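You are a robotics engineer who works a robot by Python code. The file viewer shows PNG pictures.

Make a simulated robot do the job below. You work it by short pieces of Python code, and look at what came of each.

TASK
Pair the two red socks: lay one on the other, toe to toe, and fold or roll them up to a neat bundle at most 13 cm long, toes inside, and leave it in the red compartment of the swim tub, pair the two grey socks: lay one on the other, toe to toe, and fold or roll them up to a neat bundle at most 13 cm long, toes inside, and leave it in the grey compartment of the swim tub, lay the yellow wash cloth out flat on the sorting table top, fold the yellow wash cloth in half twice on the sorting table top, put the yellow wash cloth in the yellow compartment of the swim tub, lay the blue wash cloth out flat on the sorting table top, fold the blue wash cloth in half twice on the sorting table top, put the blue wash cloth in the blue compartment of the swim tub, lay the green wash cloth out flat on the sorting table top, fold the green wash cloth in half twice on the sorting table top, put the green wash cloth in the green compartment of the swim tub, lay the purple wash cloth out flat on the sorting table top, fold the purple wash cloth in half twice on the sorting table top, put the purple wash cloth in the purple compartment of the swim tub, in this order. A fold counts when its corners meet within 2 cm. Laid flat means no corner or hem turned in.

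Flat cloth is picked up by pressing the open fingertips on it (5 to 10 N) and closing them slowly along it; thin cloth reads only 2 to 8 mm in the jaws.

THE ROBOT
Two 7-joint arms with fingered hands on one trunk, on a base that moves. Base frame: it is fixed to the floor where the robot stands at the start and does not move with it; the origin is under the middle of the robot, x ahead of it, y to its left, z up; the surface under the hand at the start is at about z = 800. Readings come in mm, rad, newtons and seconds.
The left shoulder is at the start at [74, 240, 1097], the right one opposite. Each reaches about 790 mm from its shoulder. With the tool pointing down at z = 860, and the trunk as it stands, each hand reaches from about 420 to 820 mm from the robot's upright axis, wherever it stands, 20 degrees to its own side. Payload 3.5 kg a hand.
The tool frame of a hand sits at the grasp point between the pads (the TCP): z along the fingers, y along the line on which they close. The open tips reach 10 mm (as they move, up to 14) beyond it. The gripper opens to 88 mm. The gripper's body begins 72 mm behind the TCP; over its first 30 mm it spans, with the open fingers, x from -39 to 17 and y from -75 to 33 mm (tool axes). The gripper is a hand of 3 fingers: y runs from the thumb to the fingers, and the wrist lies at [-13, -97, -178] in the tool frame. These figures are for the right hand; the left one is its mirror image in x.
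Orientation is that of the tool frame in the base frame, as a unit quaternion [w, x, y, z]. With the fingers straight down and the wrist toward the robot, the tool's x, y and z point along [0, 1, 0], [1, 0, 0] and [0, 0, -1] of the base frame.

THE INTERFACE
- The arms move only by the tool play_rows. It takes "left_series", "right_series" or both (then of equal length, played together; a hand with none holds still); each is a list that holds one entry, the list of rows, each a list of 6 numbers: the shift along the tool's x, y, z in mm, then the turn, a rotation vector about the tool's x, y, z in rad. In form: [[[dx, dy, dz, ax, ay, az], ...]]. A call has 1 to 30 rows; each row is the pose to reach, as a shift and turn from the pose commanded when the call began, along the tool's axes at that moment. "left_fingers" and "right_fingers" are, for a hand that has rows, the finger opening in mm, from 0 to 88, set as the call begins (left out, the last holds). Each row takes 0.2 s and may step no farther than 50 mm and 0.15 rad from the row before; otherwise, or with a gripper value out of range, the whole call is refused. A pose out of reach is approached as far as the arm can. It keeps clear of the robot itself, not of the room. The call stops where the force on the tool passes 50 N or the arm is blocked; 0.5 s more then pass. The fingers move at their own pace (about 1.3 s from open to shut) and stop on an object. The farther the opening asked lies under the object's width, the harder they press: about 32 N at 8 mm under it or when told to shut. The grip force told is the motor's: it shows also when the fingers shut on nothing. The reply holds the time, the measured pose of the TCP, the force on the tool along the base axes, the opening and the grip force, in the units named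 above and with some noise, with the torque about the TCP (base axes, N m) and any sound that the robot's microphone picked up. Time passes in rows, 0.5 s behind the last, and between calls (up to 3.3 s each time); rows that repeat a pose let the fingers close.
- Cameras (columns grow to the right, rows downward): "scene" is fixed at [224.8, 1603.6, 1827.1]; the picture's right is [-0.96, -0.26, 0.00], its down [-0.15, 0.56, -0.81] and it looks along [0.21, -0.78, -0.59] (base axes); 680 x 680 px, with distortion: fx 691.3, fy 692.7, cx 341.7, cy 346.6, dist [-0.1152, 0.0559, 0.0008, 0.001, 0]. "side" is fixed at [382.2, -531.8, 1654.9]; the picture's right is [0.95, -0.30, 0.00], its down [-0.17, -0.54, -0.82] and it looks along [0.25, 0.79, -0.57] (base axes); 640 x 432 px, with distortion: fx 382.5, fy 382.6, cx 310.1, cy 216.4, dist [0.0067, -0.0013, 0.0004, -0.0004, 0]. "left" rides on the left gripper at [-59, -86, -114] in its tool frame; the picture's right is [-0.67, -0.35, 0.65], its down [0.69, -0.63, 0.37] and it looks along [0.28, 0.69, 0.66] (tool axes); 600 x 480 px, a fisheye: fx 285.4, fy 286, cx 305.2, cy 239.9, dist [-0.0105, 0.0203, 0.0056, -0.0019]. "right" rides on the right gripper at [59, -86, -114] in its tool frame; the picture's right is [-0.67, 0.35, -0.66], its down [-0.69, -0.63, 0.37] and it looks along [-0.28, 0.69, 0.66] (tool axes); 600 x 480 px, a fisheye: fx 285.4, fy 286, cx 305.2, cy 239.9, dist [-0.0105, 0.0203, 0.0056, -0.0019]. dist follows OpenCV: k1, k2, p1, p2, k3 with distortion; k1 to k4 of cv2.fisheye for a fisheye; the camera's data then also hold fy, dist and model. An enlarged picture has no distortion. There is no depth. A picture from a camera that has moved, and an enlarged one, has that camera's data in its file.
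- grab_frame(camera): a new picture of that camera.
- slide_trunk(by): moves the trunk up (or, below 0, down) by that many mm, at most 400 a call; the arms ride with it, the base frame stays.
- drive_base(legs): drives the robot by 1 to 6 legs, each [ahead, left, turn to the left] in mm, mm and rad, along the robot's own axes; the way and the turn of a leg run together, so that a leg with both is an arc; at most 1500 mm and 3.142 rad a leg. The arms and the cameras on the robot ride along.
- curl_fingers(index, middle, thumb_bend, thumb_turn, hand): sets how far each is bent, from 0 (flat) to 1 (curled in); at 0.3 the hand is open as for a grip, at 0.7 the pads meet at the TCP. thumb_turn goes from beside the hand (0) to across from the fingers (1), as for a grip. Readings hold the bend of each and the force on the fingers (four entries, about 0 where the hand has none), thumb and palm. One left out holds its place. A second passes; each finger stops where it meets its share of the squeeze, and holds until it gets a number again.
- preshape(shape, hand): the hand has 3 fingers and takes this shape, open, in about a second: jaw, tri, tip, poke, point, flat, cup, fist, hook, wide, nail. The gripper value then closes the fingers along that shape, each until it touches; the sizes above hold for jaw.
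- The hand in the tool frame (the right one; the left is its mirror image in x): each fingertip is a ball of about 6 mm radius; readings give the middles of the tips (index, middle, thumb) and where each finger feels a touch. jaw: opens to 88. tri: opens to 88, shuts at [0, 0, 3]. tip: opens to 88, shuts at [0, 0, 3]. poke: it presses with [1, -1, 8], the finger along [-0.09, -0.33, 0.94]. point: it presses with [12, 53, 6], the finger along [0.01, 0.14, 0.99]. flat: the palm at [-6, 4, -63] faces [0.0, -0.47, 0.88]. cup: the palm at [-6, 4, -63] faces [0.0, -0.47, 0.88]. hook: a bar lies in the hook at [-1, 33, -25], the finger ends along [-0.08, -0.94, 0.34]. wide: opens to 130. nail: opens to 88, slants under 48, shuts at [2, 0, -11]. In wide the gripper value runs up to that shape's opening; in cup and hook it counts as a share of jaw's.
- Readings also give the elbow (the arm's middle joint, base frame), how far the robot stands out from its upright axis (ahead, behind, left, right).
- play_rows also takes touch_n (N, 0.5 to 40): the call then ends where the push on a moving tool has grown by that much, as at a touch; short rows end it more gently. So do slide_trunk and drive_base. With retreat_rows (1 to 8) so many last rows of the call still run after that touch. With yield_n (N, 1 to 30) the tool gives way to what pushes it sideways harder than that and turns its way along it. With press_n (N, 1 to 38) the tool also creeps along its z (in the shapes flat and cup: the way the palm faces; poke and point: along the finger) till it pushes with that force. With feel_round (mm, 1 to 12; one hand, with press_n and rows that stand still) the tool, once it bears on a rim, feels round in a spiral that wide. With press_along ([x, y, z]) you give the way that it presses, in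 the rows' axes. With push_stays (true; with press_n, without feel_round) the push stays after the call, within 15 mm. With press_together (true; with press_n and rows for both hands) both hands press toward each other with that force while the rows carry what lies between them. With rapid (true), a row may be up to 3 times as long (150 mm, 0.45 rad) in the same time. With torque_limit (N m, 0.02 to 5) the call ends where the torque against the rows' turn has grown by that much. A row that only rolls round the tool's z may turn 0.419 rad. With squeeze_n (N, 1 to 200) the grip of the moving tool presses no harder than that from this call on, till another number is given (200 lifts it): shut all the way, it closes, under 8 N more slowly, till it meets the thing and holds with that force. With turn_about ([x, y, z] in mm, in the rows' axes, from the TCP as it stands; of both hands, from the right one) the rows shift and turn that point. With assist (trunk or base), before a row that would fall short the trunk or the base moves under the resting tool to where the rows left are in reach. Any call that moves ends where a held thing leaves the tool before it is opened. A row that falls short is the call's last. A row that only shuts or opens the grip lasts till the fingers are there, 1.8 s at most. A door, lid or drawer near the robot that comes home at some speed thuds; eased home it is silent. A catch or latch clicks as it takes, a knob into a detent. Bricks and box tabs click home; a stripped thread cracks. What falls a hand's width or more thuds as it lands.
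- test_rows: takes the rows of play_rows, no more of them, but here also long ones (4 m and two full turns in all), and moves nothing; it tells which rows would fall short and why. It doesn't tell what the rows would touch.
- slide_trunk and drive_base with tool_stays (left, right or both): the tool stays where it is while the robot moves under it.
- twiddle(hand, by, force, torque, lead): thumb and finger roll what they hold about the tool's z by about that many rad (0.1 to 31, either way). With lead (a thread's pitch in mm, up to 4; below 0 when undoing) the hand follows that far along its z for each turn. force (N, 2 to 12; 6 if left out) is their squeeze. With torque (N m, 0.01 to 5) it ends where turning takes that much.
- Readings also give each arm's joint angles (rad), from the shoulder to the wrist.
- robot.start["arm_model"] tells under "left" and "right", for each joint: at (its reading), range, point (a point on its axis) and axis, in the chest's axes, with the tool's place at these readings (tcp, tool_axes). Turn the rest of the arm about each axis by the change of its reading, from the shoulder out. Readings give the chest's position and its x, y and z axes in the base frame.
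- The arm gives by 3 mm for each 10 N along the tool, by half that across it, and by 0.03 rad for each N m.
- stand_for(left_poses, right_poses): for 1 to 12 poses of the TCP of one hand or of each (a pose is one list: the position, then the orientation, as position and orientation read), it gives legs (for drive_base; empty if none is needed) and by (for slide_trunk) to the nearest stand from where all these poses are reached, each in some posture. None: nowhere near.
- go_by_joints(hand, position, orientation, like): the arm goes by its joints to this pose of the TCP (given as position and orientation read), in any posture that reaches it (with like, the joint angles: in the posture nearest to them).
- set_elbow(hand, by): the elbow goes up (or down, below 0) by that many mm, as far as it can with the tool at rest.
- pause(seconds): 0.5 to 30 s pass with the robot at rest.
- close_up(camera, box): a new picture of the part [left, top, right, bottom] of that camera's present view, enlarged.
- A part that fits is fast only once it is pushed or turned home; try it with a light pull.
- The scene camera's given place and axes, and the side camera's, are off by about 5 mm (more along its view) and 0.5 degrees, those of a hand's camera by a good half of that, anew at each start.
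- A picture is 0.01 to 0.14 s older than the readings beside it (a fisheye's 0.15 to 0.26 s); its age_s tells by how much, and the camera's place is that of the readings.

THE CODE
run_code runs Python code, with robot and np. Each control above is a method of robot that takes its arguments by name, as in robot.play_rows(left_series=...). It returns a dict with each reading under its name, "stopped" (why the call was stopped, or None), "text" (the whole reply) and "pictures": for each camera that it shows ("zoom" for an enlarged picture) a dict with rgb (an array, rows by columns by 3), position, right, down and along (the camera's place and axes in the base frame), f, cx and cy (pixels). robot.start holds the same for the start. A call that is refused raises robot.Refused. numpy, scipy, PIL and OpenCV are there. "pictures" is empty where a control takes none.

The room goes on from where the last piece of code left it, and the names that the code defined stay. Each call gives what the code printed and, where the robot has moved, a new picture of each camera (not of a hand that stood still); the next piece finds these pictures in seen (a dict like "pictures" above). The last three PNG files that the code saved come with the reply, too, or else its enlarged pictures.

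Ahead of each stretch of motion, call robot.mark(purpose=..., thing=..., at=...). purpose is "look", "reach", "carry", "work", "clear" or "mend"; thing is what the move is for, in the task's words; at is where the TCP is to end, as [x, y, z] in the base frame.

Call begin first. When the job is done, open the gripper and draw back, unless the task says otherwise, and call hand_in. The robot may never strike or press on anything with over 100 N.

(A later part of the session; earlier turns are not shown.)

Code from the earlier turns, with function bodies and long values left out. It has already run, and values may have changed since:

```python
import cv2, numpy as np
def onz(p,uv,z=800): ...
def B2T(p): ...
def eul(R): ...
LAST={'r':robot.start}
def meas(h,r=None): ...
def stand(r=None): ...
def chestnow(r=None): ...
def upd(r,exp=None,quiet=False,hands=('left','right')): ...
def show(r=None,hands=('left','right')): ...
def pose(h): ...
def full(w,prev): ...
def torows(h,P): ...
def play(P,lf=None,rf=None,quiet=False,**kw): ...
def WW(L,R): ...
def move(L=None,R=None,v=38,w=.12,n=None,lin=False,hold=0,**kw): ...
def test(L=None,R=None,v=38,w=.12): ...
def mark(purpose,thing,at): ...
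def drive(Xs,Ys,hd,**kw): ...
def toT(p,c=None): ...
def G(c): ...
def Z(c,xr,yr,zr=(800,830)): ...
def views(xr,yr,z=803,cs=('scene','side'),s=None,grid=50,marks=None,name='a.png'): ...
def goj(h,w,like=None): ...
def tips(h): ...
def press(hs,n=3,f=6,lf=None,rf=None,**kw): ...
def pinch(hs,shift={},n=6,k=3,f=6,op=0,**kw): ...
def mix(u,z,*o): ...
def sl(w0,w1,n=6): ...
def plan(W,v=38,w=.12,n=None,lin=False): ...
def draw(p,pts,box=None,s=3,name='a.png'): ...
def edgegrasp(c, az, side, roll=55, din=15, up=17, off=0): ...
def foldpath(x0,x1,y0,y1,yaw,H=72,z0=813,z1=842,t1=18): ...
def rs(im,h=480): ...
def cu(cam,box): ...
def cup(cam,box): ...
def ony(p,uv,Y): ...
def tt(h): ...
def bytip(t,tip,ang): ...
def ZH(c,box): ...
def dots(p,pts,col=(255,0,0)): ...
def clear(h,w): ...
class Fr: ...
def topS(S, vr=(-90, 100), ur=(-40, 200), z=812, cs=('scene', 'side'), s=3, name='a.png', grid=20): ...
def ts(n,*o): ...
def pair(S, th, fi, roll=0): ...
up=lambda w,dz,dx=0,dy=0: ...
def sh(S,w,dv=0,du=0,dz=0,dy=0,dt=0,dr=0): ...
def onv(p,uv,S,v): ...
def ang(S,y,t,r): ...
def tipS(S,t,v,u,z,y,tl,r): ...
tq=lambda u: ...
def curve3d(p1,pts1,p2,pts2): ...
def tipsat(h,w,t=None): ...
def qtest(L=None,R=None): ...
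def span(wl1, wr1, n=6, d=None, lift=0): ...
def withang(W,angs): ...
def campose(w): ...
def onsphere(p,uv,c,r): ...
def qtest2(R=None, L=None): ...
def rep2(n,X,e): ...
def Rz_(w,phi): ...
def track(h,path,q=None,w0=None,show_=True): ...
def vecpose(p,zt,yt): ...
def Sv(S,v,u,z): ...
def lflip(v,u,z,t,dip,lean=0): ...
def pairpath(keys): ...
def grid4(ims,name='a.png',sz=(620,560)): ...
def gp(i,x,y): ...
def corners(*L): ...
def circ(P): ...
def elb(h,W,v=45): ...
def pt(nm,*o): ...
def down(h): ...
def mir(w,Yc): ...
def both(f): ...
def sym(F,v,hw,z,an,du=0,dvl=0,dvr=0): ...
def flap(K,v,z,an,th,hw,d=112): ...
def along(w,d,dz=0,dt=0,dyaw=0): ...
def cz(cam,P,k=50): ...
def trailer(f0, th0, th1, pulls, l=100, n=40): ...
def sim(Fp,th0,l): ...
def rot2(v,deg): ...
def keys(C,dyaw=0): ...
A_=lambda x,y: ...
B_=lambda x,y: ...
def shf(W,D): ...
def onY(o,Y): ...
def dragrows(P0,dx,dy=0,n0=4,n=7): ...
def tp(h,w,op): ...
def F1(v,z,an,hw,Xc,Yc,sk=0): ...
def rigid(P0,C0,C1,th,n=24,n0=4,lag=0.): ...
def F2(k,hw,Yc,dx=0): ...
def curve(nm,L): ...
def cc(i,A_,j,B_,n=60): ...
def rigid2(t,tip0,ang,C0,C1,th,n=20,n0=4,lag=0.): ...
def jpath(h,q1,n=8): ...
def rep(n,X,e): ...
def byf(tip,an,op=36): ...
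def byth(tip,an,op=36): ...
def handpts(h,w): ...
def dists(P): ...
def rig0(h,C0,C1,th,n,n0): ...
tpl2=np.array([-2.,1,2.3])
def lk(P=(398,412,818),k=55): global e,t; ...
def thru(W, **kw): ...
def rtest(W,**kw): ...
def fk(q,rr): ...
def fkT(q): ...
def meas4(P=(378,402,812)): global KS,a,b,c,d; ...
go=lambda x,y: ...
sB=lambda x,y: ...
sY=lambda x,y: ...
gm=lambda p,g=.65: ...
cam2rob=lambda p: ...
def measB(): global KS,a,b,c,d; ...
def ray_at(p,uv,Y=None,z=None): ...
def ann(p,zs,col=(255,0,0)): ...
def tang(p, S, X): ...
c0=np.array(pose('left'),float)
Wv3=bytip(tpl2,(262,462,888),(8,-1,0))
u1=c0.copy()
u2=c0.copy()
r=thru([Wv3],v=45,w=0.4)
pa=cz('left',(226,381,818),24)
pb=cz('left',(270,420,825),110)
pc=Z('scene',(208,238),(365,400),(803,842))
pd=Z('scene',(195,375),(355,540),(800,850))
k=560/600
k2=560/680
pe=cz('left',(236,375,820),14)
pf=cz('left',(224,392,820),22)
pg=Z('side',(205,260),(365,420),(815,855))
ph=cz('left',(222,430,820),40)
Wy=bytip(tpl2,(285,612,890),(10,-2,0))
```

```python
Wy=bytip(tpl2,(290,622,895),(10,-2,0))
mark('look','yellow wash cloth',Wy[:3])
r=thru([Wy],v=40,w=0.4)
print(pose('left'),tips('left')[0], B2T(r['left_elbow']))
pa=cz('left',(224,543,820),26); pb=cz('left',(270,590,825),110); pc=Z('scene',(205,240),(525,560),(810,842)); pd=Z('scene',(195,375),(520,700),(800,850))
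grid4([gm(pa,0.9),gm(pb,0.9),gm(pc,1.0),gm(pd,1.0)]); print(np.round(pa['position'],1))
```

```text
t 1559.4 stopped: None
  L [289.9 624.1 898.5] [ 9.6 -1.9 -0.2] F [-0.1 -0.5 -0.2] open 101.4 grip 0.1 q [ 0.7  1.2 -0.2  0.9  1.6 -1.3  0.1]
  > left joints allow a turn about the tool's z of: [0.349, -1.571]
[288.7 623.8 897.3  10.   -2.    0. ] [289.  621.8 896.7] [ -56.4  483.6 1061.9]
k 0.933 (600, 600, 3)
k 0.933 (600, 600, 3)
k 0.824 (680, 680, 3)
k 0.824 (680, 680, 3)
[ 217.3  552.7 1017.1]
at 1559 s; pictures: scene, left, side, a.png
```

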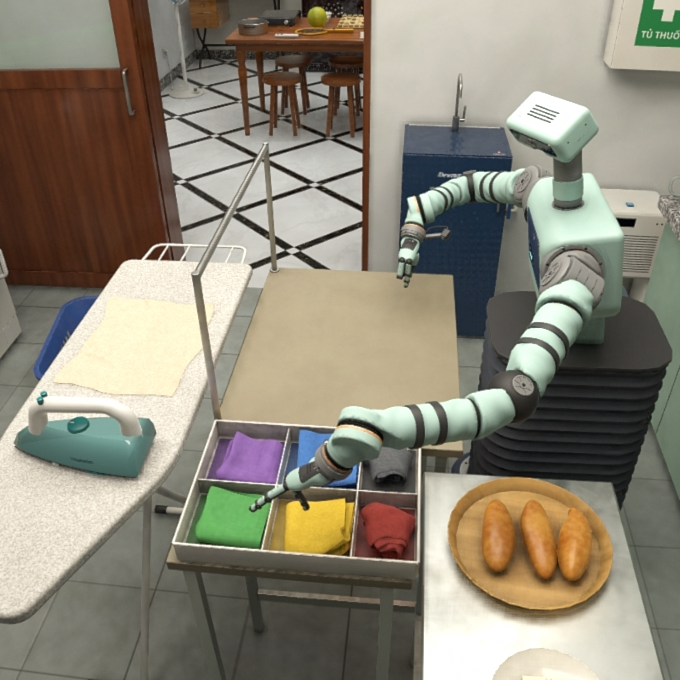

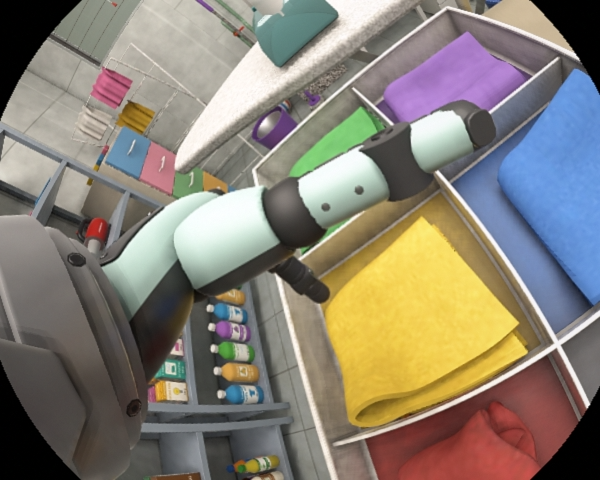

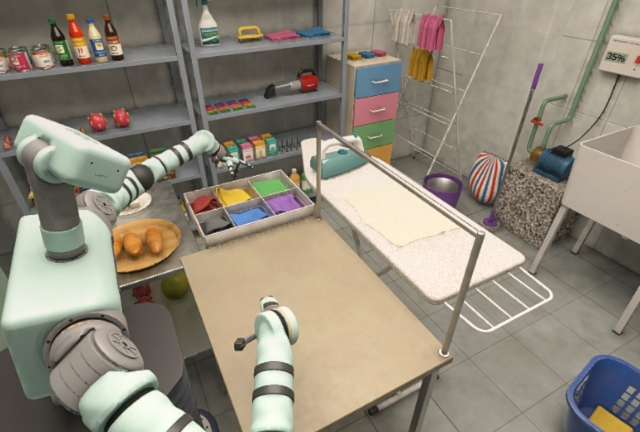

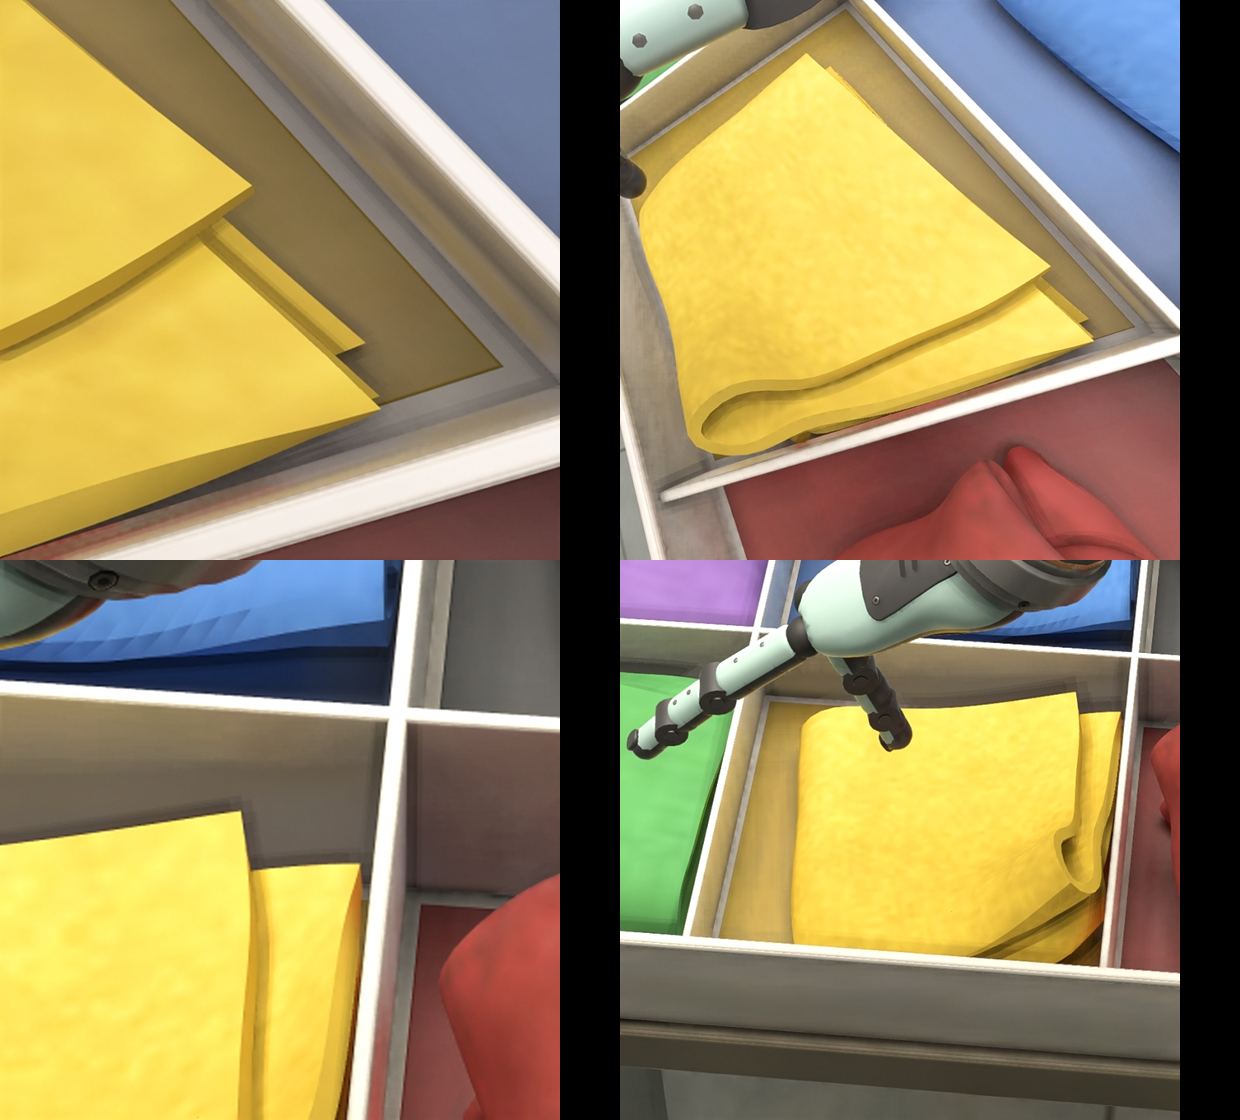

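```python
k=560/600;k2=560/680
Y1=pt('Y1',(pa,(252/k,186/k)),(pc,(241/k2,(811-560)/k2)))
Y2=pt('Y2',(pa,(381/k,407/k)),(pc,(360/k2,(864-560)/k2)))
print(np.round(Y1,1),np.round(Y2,1))
for nm,uv in [('Y1',(252,186)),('Y1b',(249,196)),('Y2',(381,407)),('Y3',(377,397)),('Y4',(364,346)),('mark',(503,366))]:
    u=(uv[0]/k,uv[1]/k)
    print(nm,[np.round(onz(pa,u,z),1)[:2].tolist() for z in (803,808,813,820,828,836)])
pe=cz('left',(218,544,815),11); pf=cz('left',(228,650,830),50); pg=Z('side',(205,260),(530,680),(815,855)); ph=Z('scene',(205,260),(600,690),(805,855))
grid4([gm(pe,0.9),gm(pf,0.9),gm(pg,0.9),gm(ph,1)])
```

```text
Y1 [230. 539. 828.] [0.7, 0.7]
Y2 [211. 543. 823.] [0.7, 0.7]
[229.8 539.  828.4] [211.2 542.5 822.6]
Y1 [[230.7, 537.2], [230.4, 537.5], [230.1, 537.9], [229.6, 538.4], [229.1, 539.0], [228.6, 539.6]]
Y1b [[230.0, 538.0], [229.7, 538.4], [229.4, 538.7], [229.0, 539.2], [228.5, 539.7], [228.0, 540.3]]
Y2 [[209.8, 541.4], [210.0, 541.7], [210.2, 541.9], [210.4, 542.3], [210.7, 542.7], [211.0, 543.2]]
Y3 [[210.7, 541.1], [210.8, 541.4], [211.0, 541.6], [211.2, 542.0], [211.5, 542.5], [211.7, 542.9]]
Y4 [[214.8, 539.0], [214.9, 539.3], [214.9, 539.6], [215.0, 540.1], [215.1, 540.6], [215.2, 541.1]]
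mark [[210.0, 530.8], [210.2, 531.3], [210.4, 531.8], [210.6, 532.6], [210.9, 533.4], [211.1, 534.2]]
k 0.933 (600, 600, 3)
k 0.933 (600, 600, 3)
k 0.969 (435, 640, 3)
k 0.824 (680, 680, 3)
at 1559 s; pictures: a.png
```

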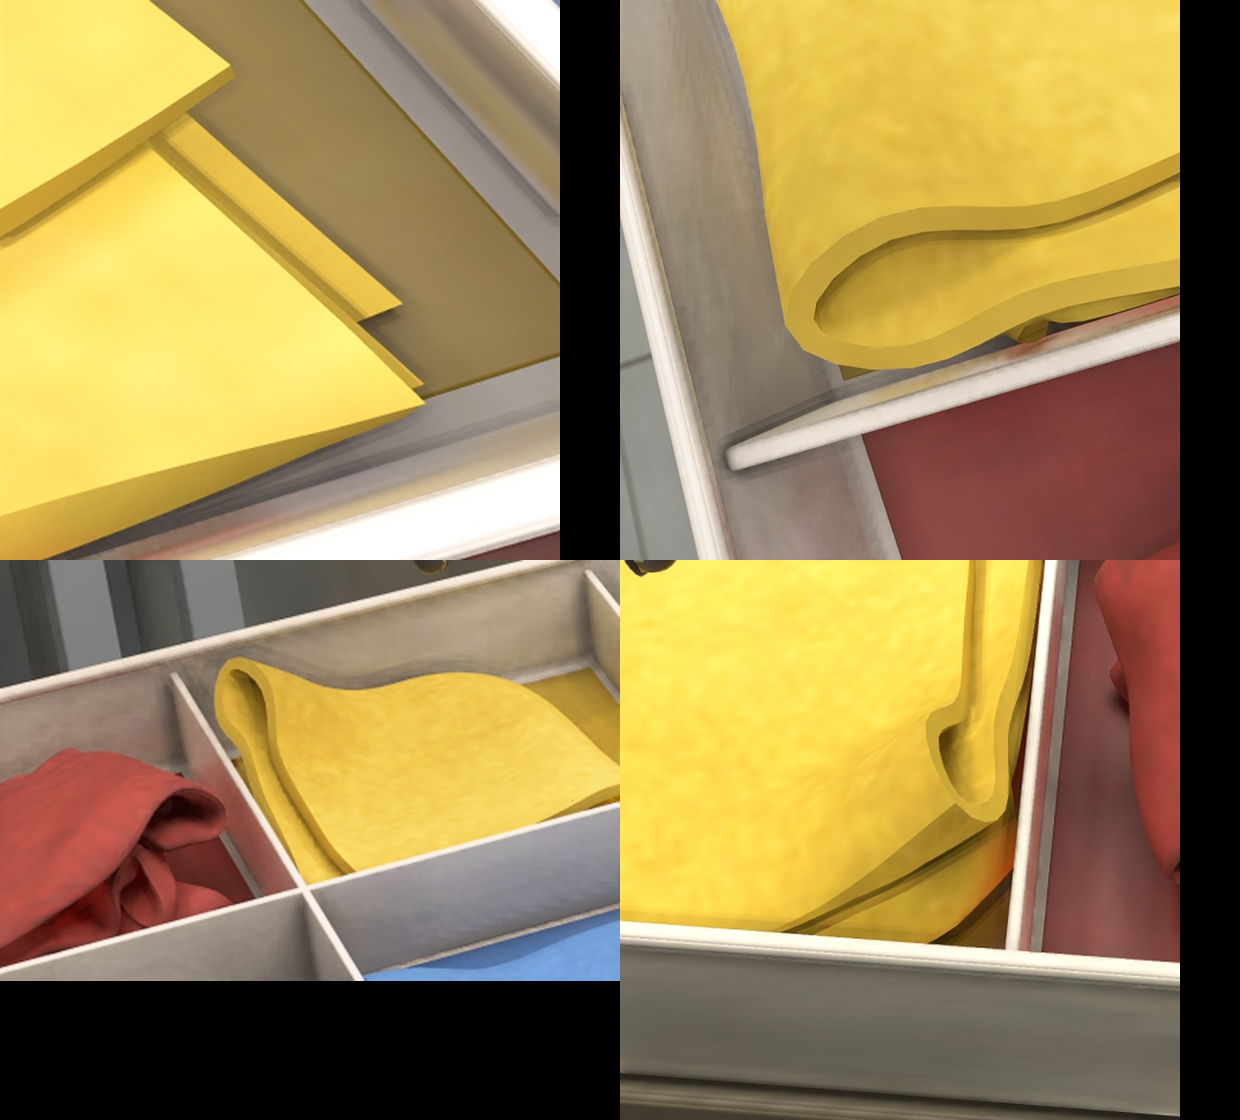

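```python
Wg=bytip(tpl2,(330,470,915),(10,-2,0))
print(rtest([Wg]))
import copy
# where would the green corner show from there?
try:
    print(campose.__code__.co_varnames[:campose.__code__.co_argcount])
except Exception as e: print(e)
pc=Z('scene',(360,410),(525,570),(805,842)); pd=Z('side',(360,420),(525,580),(810,845)); pa=cz('left',(385,545,820),30); pb=G('left')
grid4([gm(pa,0.8),gm(pb,0.9),gm(pc,0.9),gm(pd,0.9)])
```

```text
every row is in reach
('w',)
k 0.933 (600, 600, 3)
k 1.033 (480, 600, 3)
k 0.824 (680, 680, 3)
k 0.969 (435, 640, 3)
at 1559 s; pictures: scene, side, a.png
```

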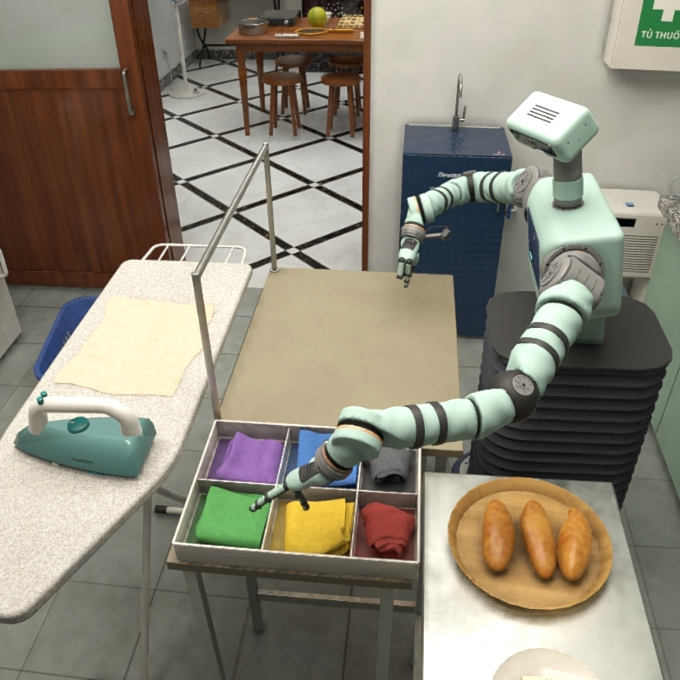

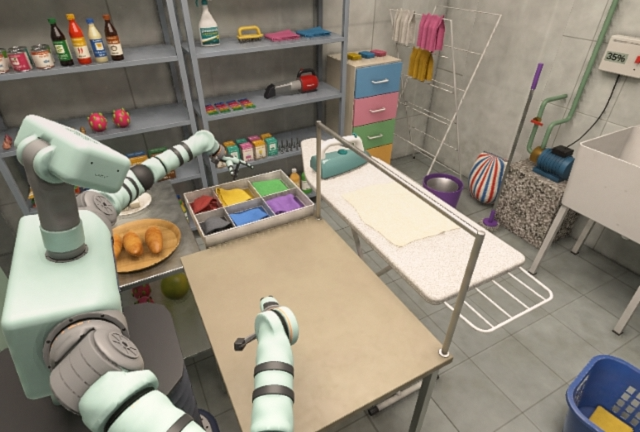

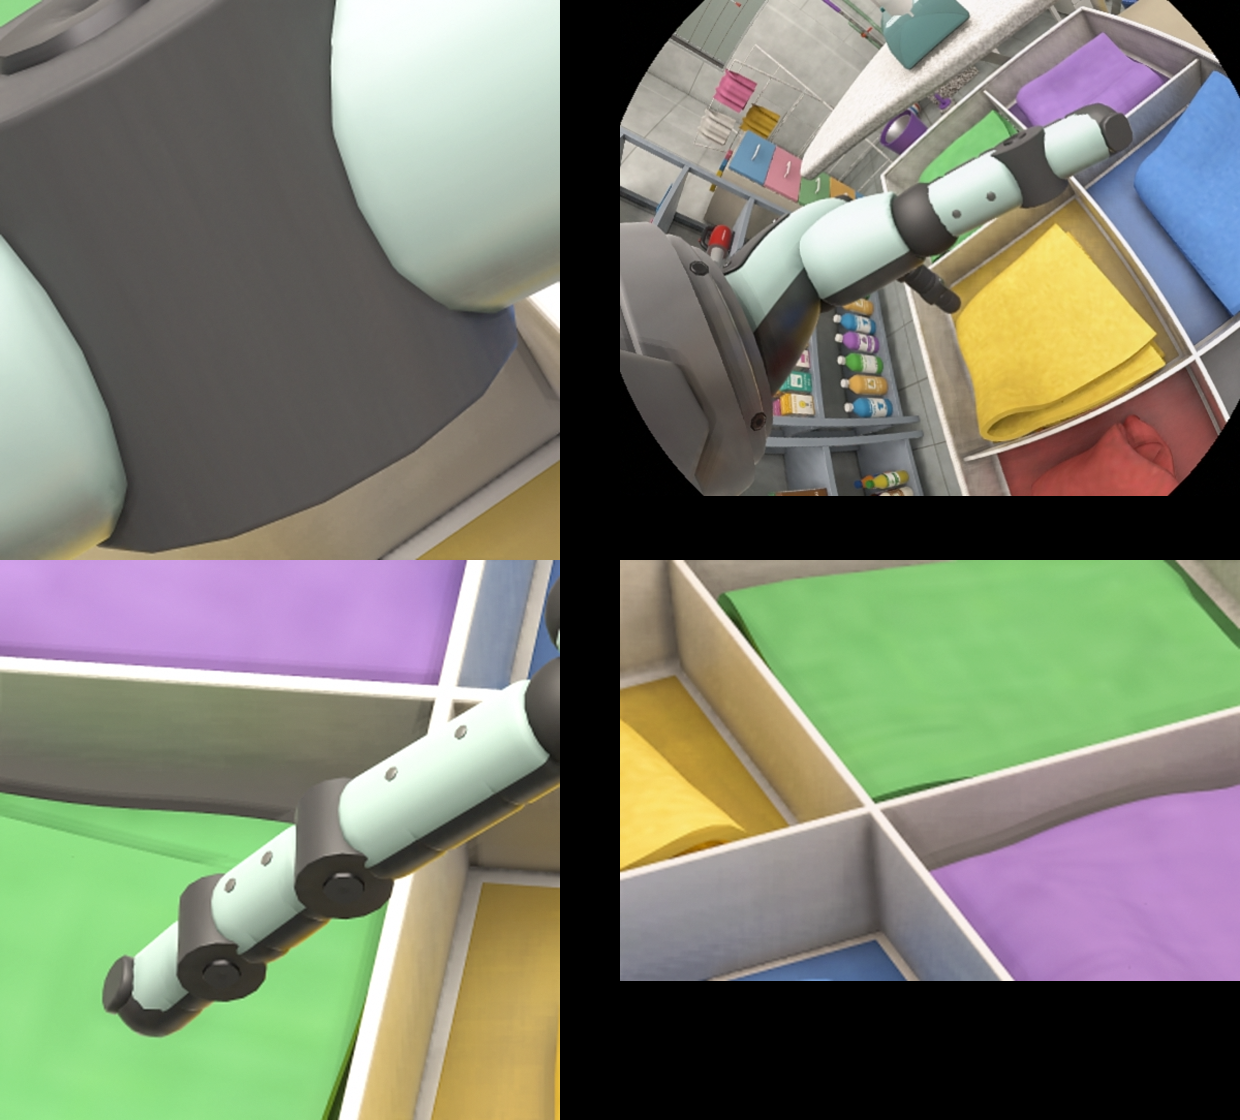

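```python
Wm=bytip(tpl2,(285,470,935),(6,2,0))
We=np.array([230,190,960,0,8,0.])
print(rtest([Wm,We]))
mark('clear','swim tub',We[:3])
r=thru([Wm,We],v=45,w=0.3)
print(pose('left'),tips('left')[0], B2T(r['left_elbow']))
r=robot.preshape(shape='jaw',hand='left'); LAST['r']=r
r=robot.preshape(shape='jaw',hand='right'); LAST['r']=r
print(r['text'][:900])
pa=Z('scene',(40,530),(355,700),(800,850)); pb=Z('side',(40,530),(355,700),(800,850)); pc=Z('scene',(360,410),(525,570),(805,842)); pd=Z('scene',(208,238),(365,400),(803,842))
grid4([gm(pa,0.9),gm(pb,0.9),gm(pc,0.9),gm(pd,0.7)])
```

```text
every row is in reach
t 1562.8 stopped: None
  L [229.6 187.9 964.3] [-0.1  7.6  0. ] F [-0.1 -0.1  0.5] open 101.4 grip 0.1 q [ 0.9  1.1 -0.6  2.3  1.4 -1.9  1.7]
  > left joints allow a turn about the tool's z of: [2.618, -0.698]
[229.6 187.9 964.3  -0.    8.   -0. ] [228.6 185.9 962.3] [  -7.6  451.6 1044.7]
time_s: 1564.9
left_position: [508.5, 416.5, 964.2]
left_orientation: [0.043, 0.645, 0.762, 0.051]
left_ft_force: [1.2, 0.4, -0.6]
left_moment: [-0.01, -0.01, -0.03]
left_opening: 81.0
left_finger_force: 0.0
left_shape: jaw
left_bend: [0.3, 0.3, 0.35, 0.97]
left_finger forces: [0.0, 0.0, 0.0, 0.0, 0.0, 0.0]
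left_fingertips: [[-4.4, 50.3, 2.6], [8.3, 50.1, 3.2], [-0.9, -49.7, 1.2]]
left_joint angles: [0.93, 1.107, -0.574, 2.286, 1.351, -1.906, 1.735]
left_elbow: [227.6, 635.1, 1044.4]
right_position: [468.1, 98.2, 904.7]
right_orientation: [0.01, 0.071, 0.988, 0.138]
right_ft_force: [0.7, -1.0, -0.2]
right_moment: [0.01, -0.02, -0.02]
right_opening: 78.2
right_finger_force: 0.1
right_shape: jaw
right_bend: [0.32, 0.34, 0.35, 0.98]
right_finger forces: [0.0, 0.0, 0.0, 0.0, 0.1, 0.0]
right_fingertips: [[5.1, 47.4, 2.5], [-8.7, 46.1, 3.8], [0.1, -46.0, 2.3]]
right_joint angles: [0.719, 1.129
k 0.824 (680, 680, 3)
k 0.969 (435, 640, 3)
k 0.824 (680, 680, 3)
k 0.824 (680, 680, 3)
at 1567 s; pictures: scene, right, left, side, a.png
```

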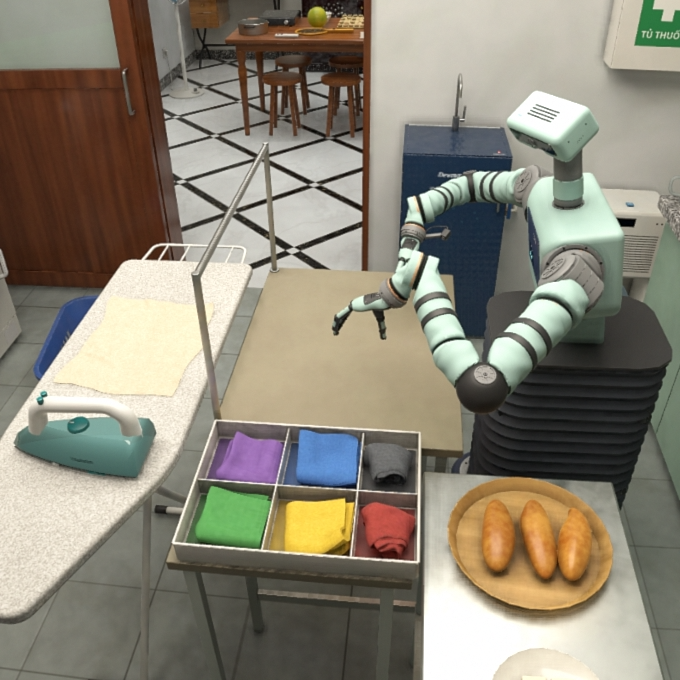

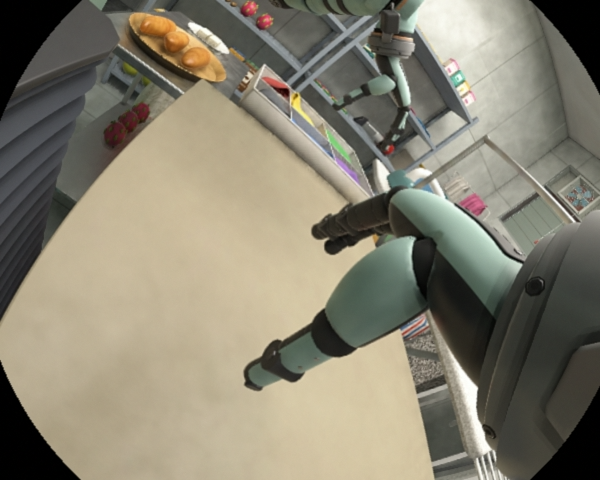

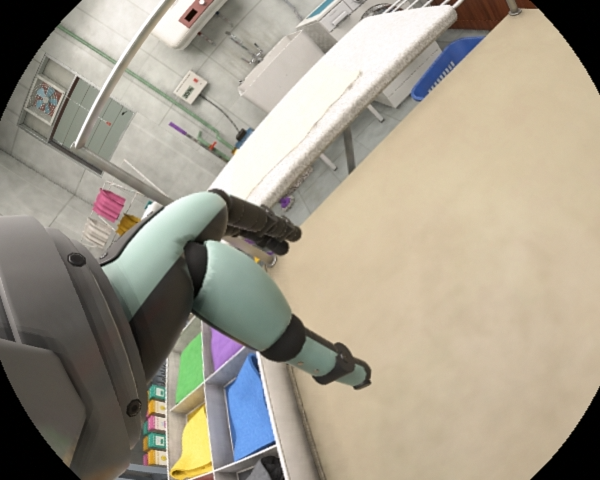

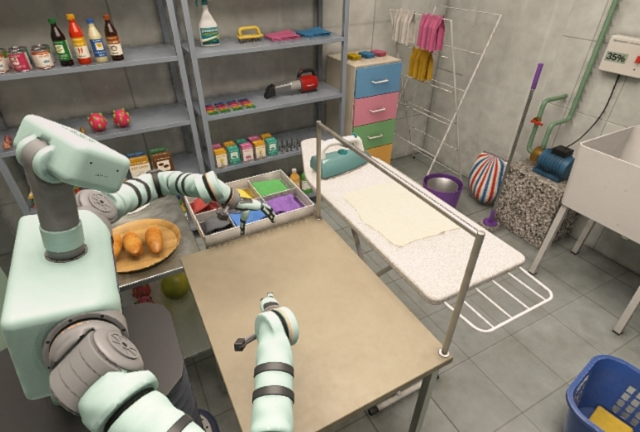

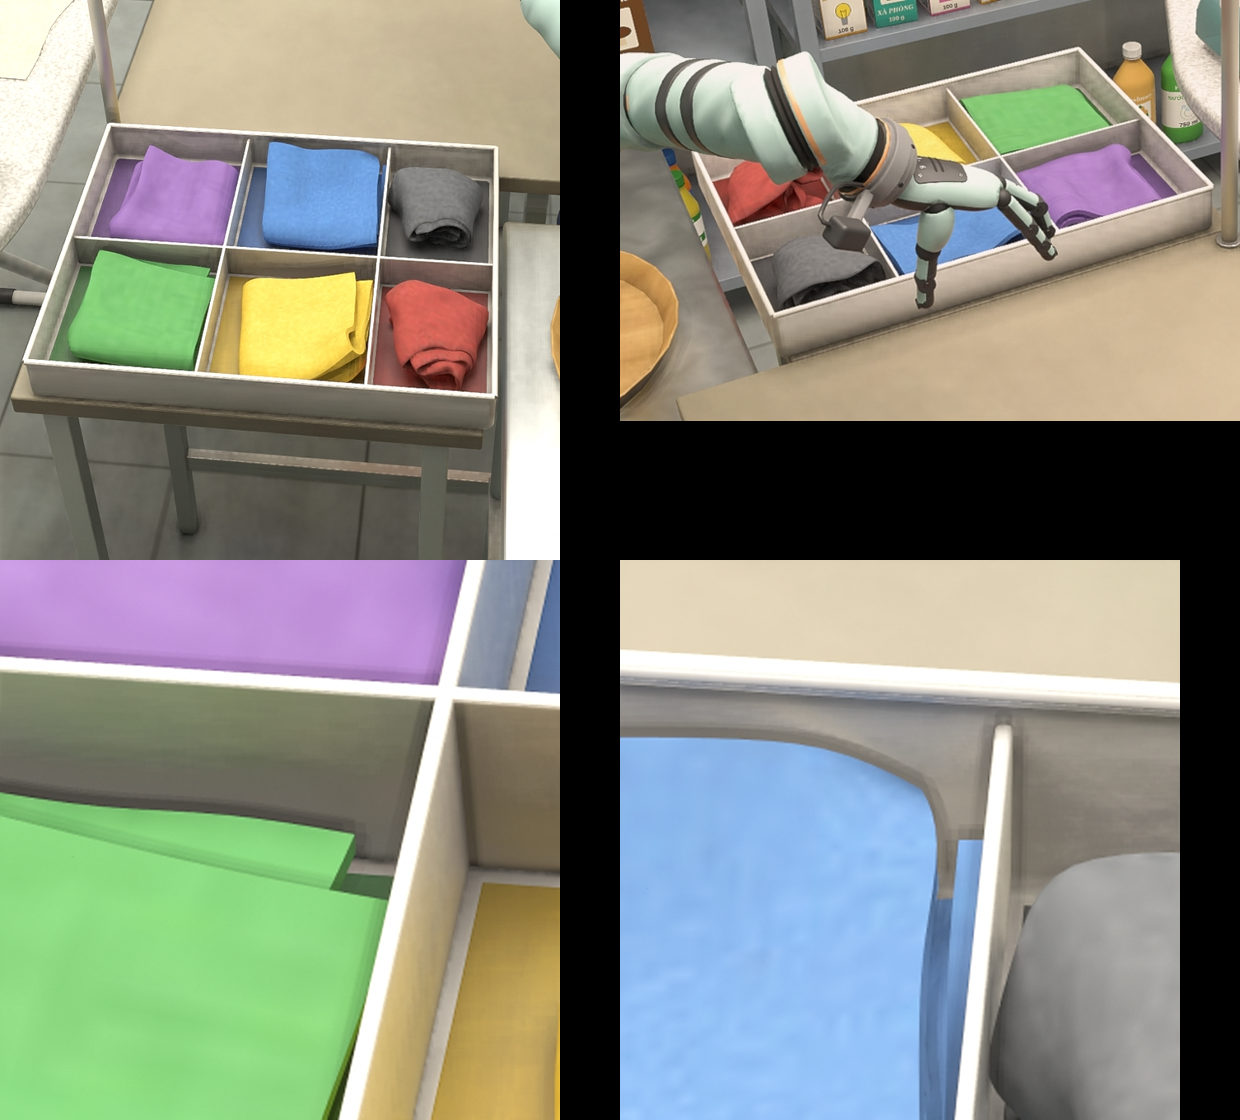

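```python
pa=Z('scene',(55,205),(530,685),(803,850)); pb=Z('scene',(55,205),(370,525),(803,850)); pc=Z('scene',(360,410),(525,570),(805,842)); pd=Z('scene',(360,440),(365,440),(805,850))
k2=560/680
print('G1',[np.round(onz(pc,(388/k2,(899-560)/k2),z),1) for z in (822,826)],'G2',[np.round(onz(pc,(355/k2,(835-560)/k2),z),1) for z in (817,821)])
grid4([gm(pa,0.7),gm(pb,0.6),gm(pc,0.9),gm(pd,0.9)])
```

```text
G1 [array([368.1, 555. , 822. ]), array([367.2, 558.4, 826. ])] G2 [array([376.6, 538.6, 817. ]), array([375.7, 542. , 821. ])]
k 0.824 (680, 680, 3)
k 0.824 (680, 680, 3)
k 0.824 (680, 680, 3)
k 0.824 (680, 680, 3)
at 1570 s; pictures: a.png
```

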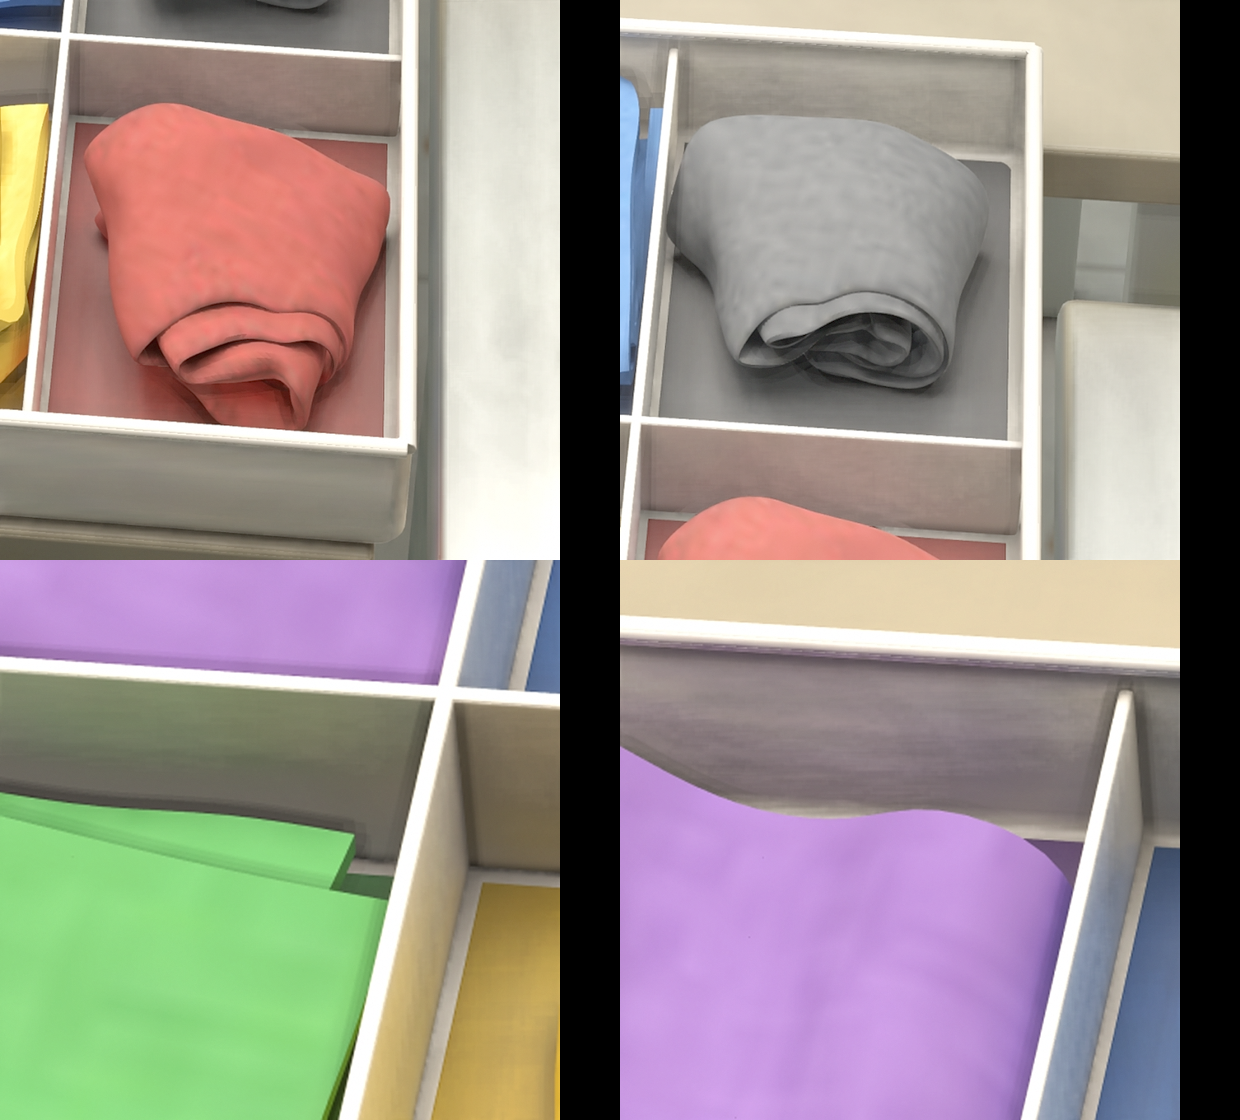

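```python
def P(p,x,y,z,ox=0): return onz(p,((x-ox)/k2,y/k2),z)
R=[P(pa,85,158,820),P(pa,390,210,820),P(pa,160,105,835),P(pa,303,429,812),P(pa,215,421,808),P(pa,137,358,812),P(pa,352,365,812),P(pa,97,222,808),P(pa,280,130,835)]
Gy=[P(pb,668,225,818,620),P(pb,988,205,820,620),P(pb,735,116,835,620),P(pb,740,360,812,620),P(pb,915,390,807,620),P(pb,880,122,835,620)]
for nm,Q in (('red',R),('grey',Gy)):
    Q=np.array(Q); print(nm,np.round(Q,0).tolist())
    D=np.linalg.norm(Q[:,None,:2]-Q[None,:,:2],axis=2); print(' X',np.ptp(Q[:,0]).round(1),'Y',np.ptp(Q[:,1]).round(1),'max diag',D.max().round(1), np.unravel_index(D.argmax(),D.shape))
```

```text
red [[198.0, 562.0, 820.0], [97.0, 574.0, 820.0], [174.0, 550.0, 835.0], [122.0, 656.0, 812.0], [150.0, 653.0, 808.0], [176.0, 635.0, 812.0], [107.0, 631.0, 812.0], [192.0, 579.0, 808.0], [134.0, 557.0, 835.0]]
 X 101.3 Y 106.3 max diag 120.8 (np.int64(0), np.int64(3))
grey [[205.0, 427.0, 818.0], [105.0, 410.0, 820.0], [187.0, 393.0, 835.0], [179.0, 476.0, 812.0], [125.0, 478.0, 807.0], [140.0, 392.0, 835.0]]
 X 100.2 Y 86.4 max diag 104.4 (np.int64(2), np.int64(4))
at 1570 s; pictures: none, as the robot has not moved
```

Request:
hand_in()

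```text
Handed in.
```

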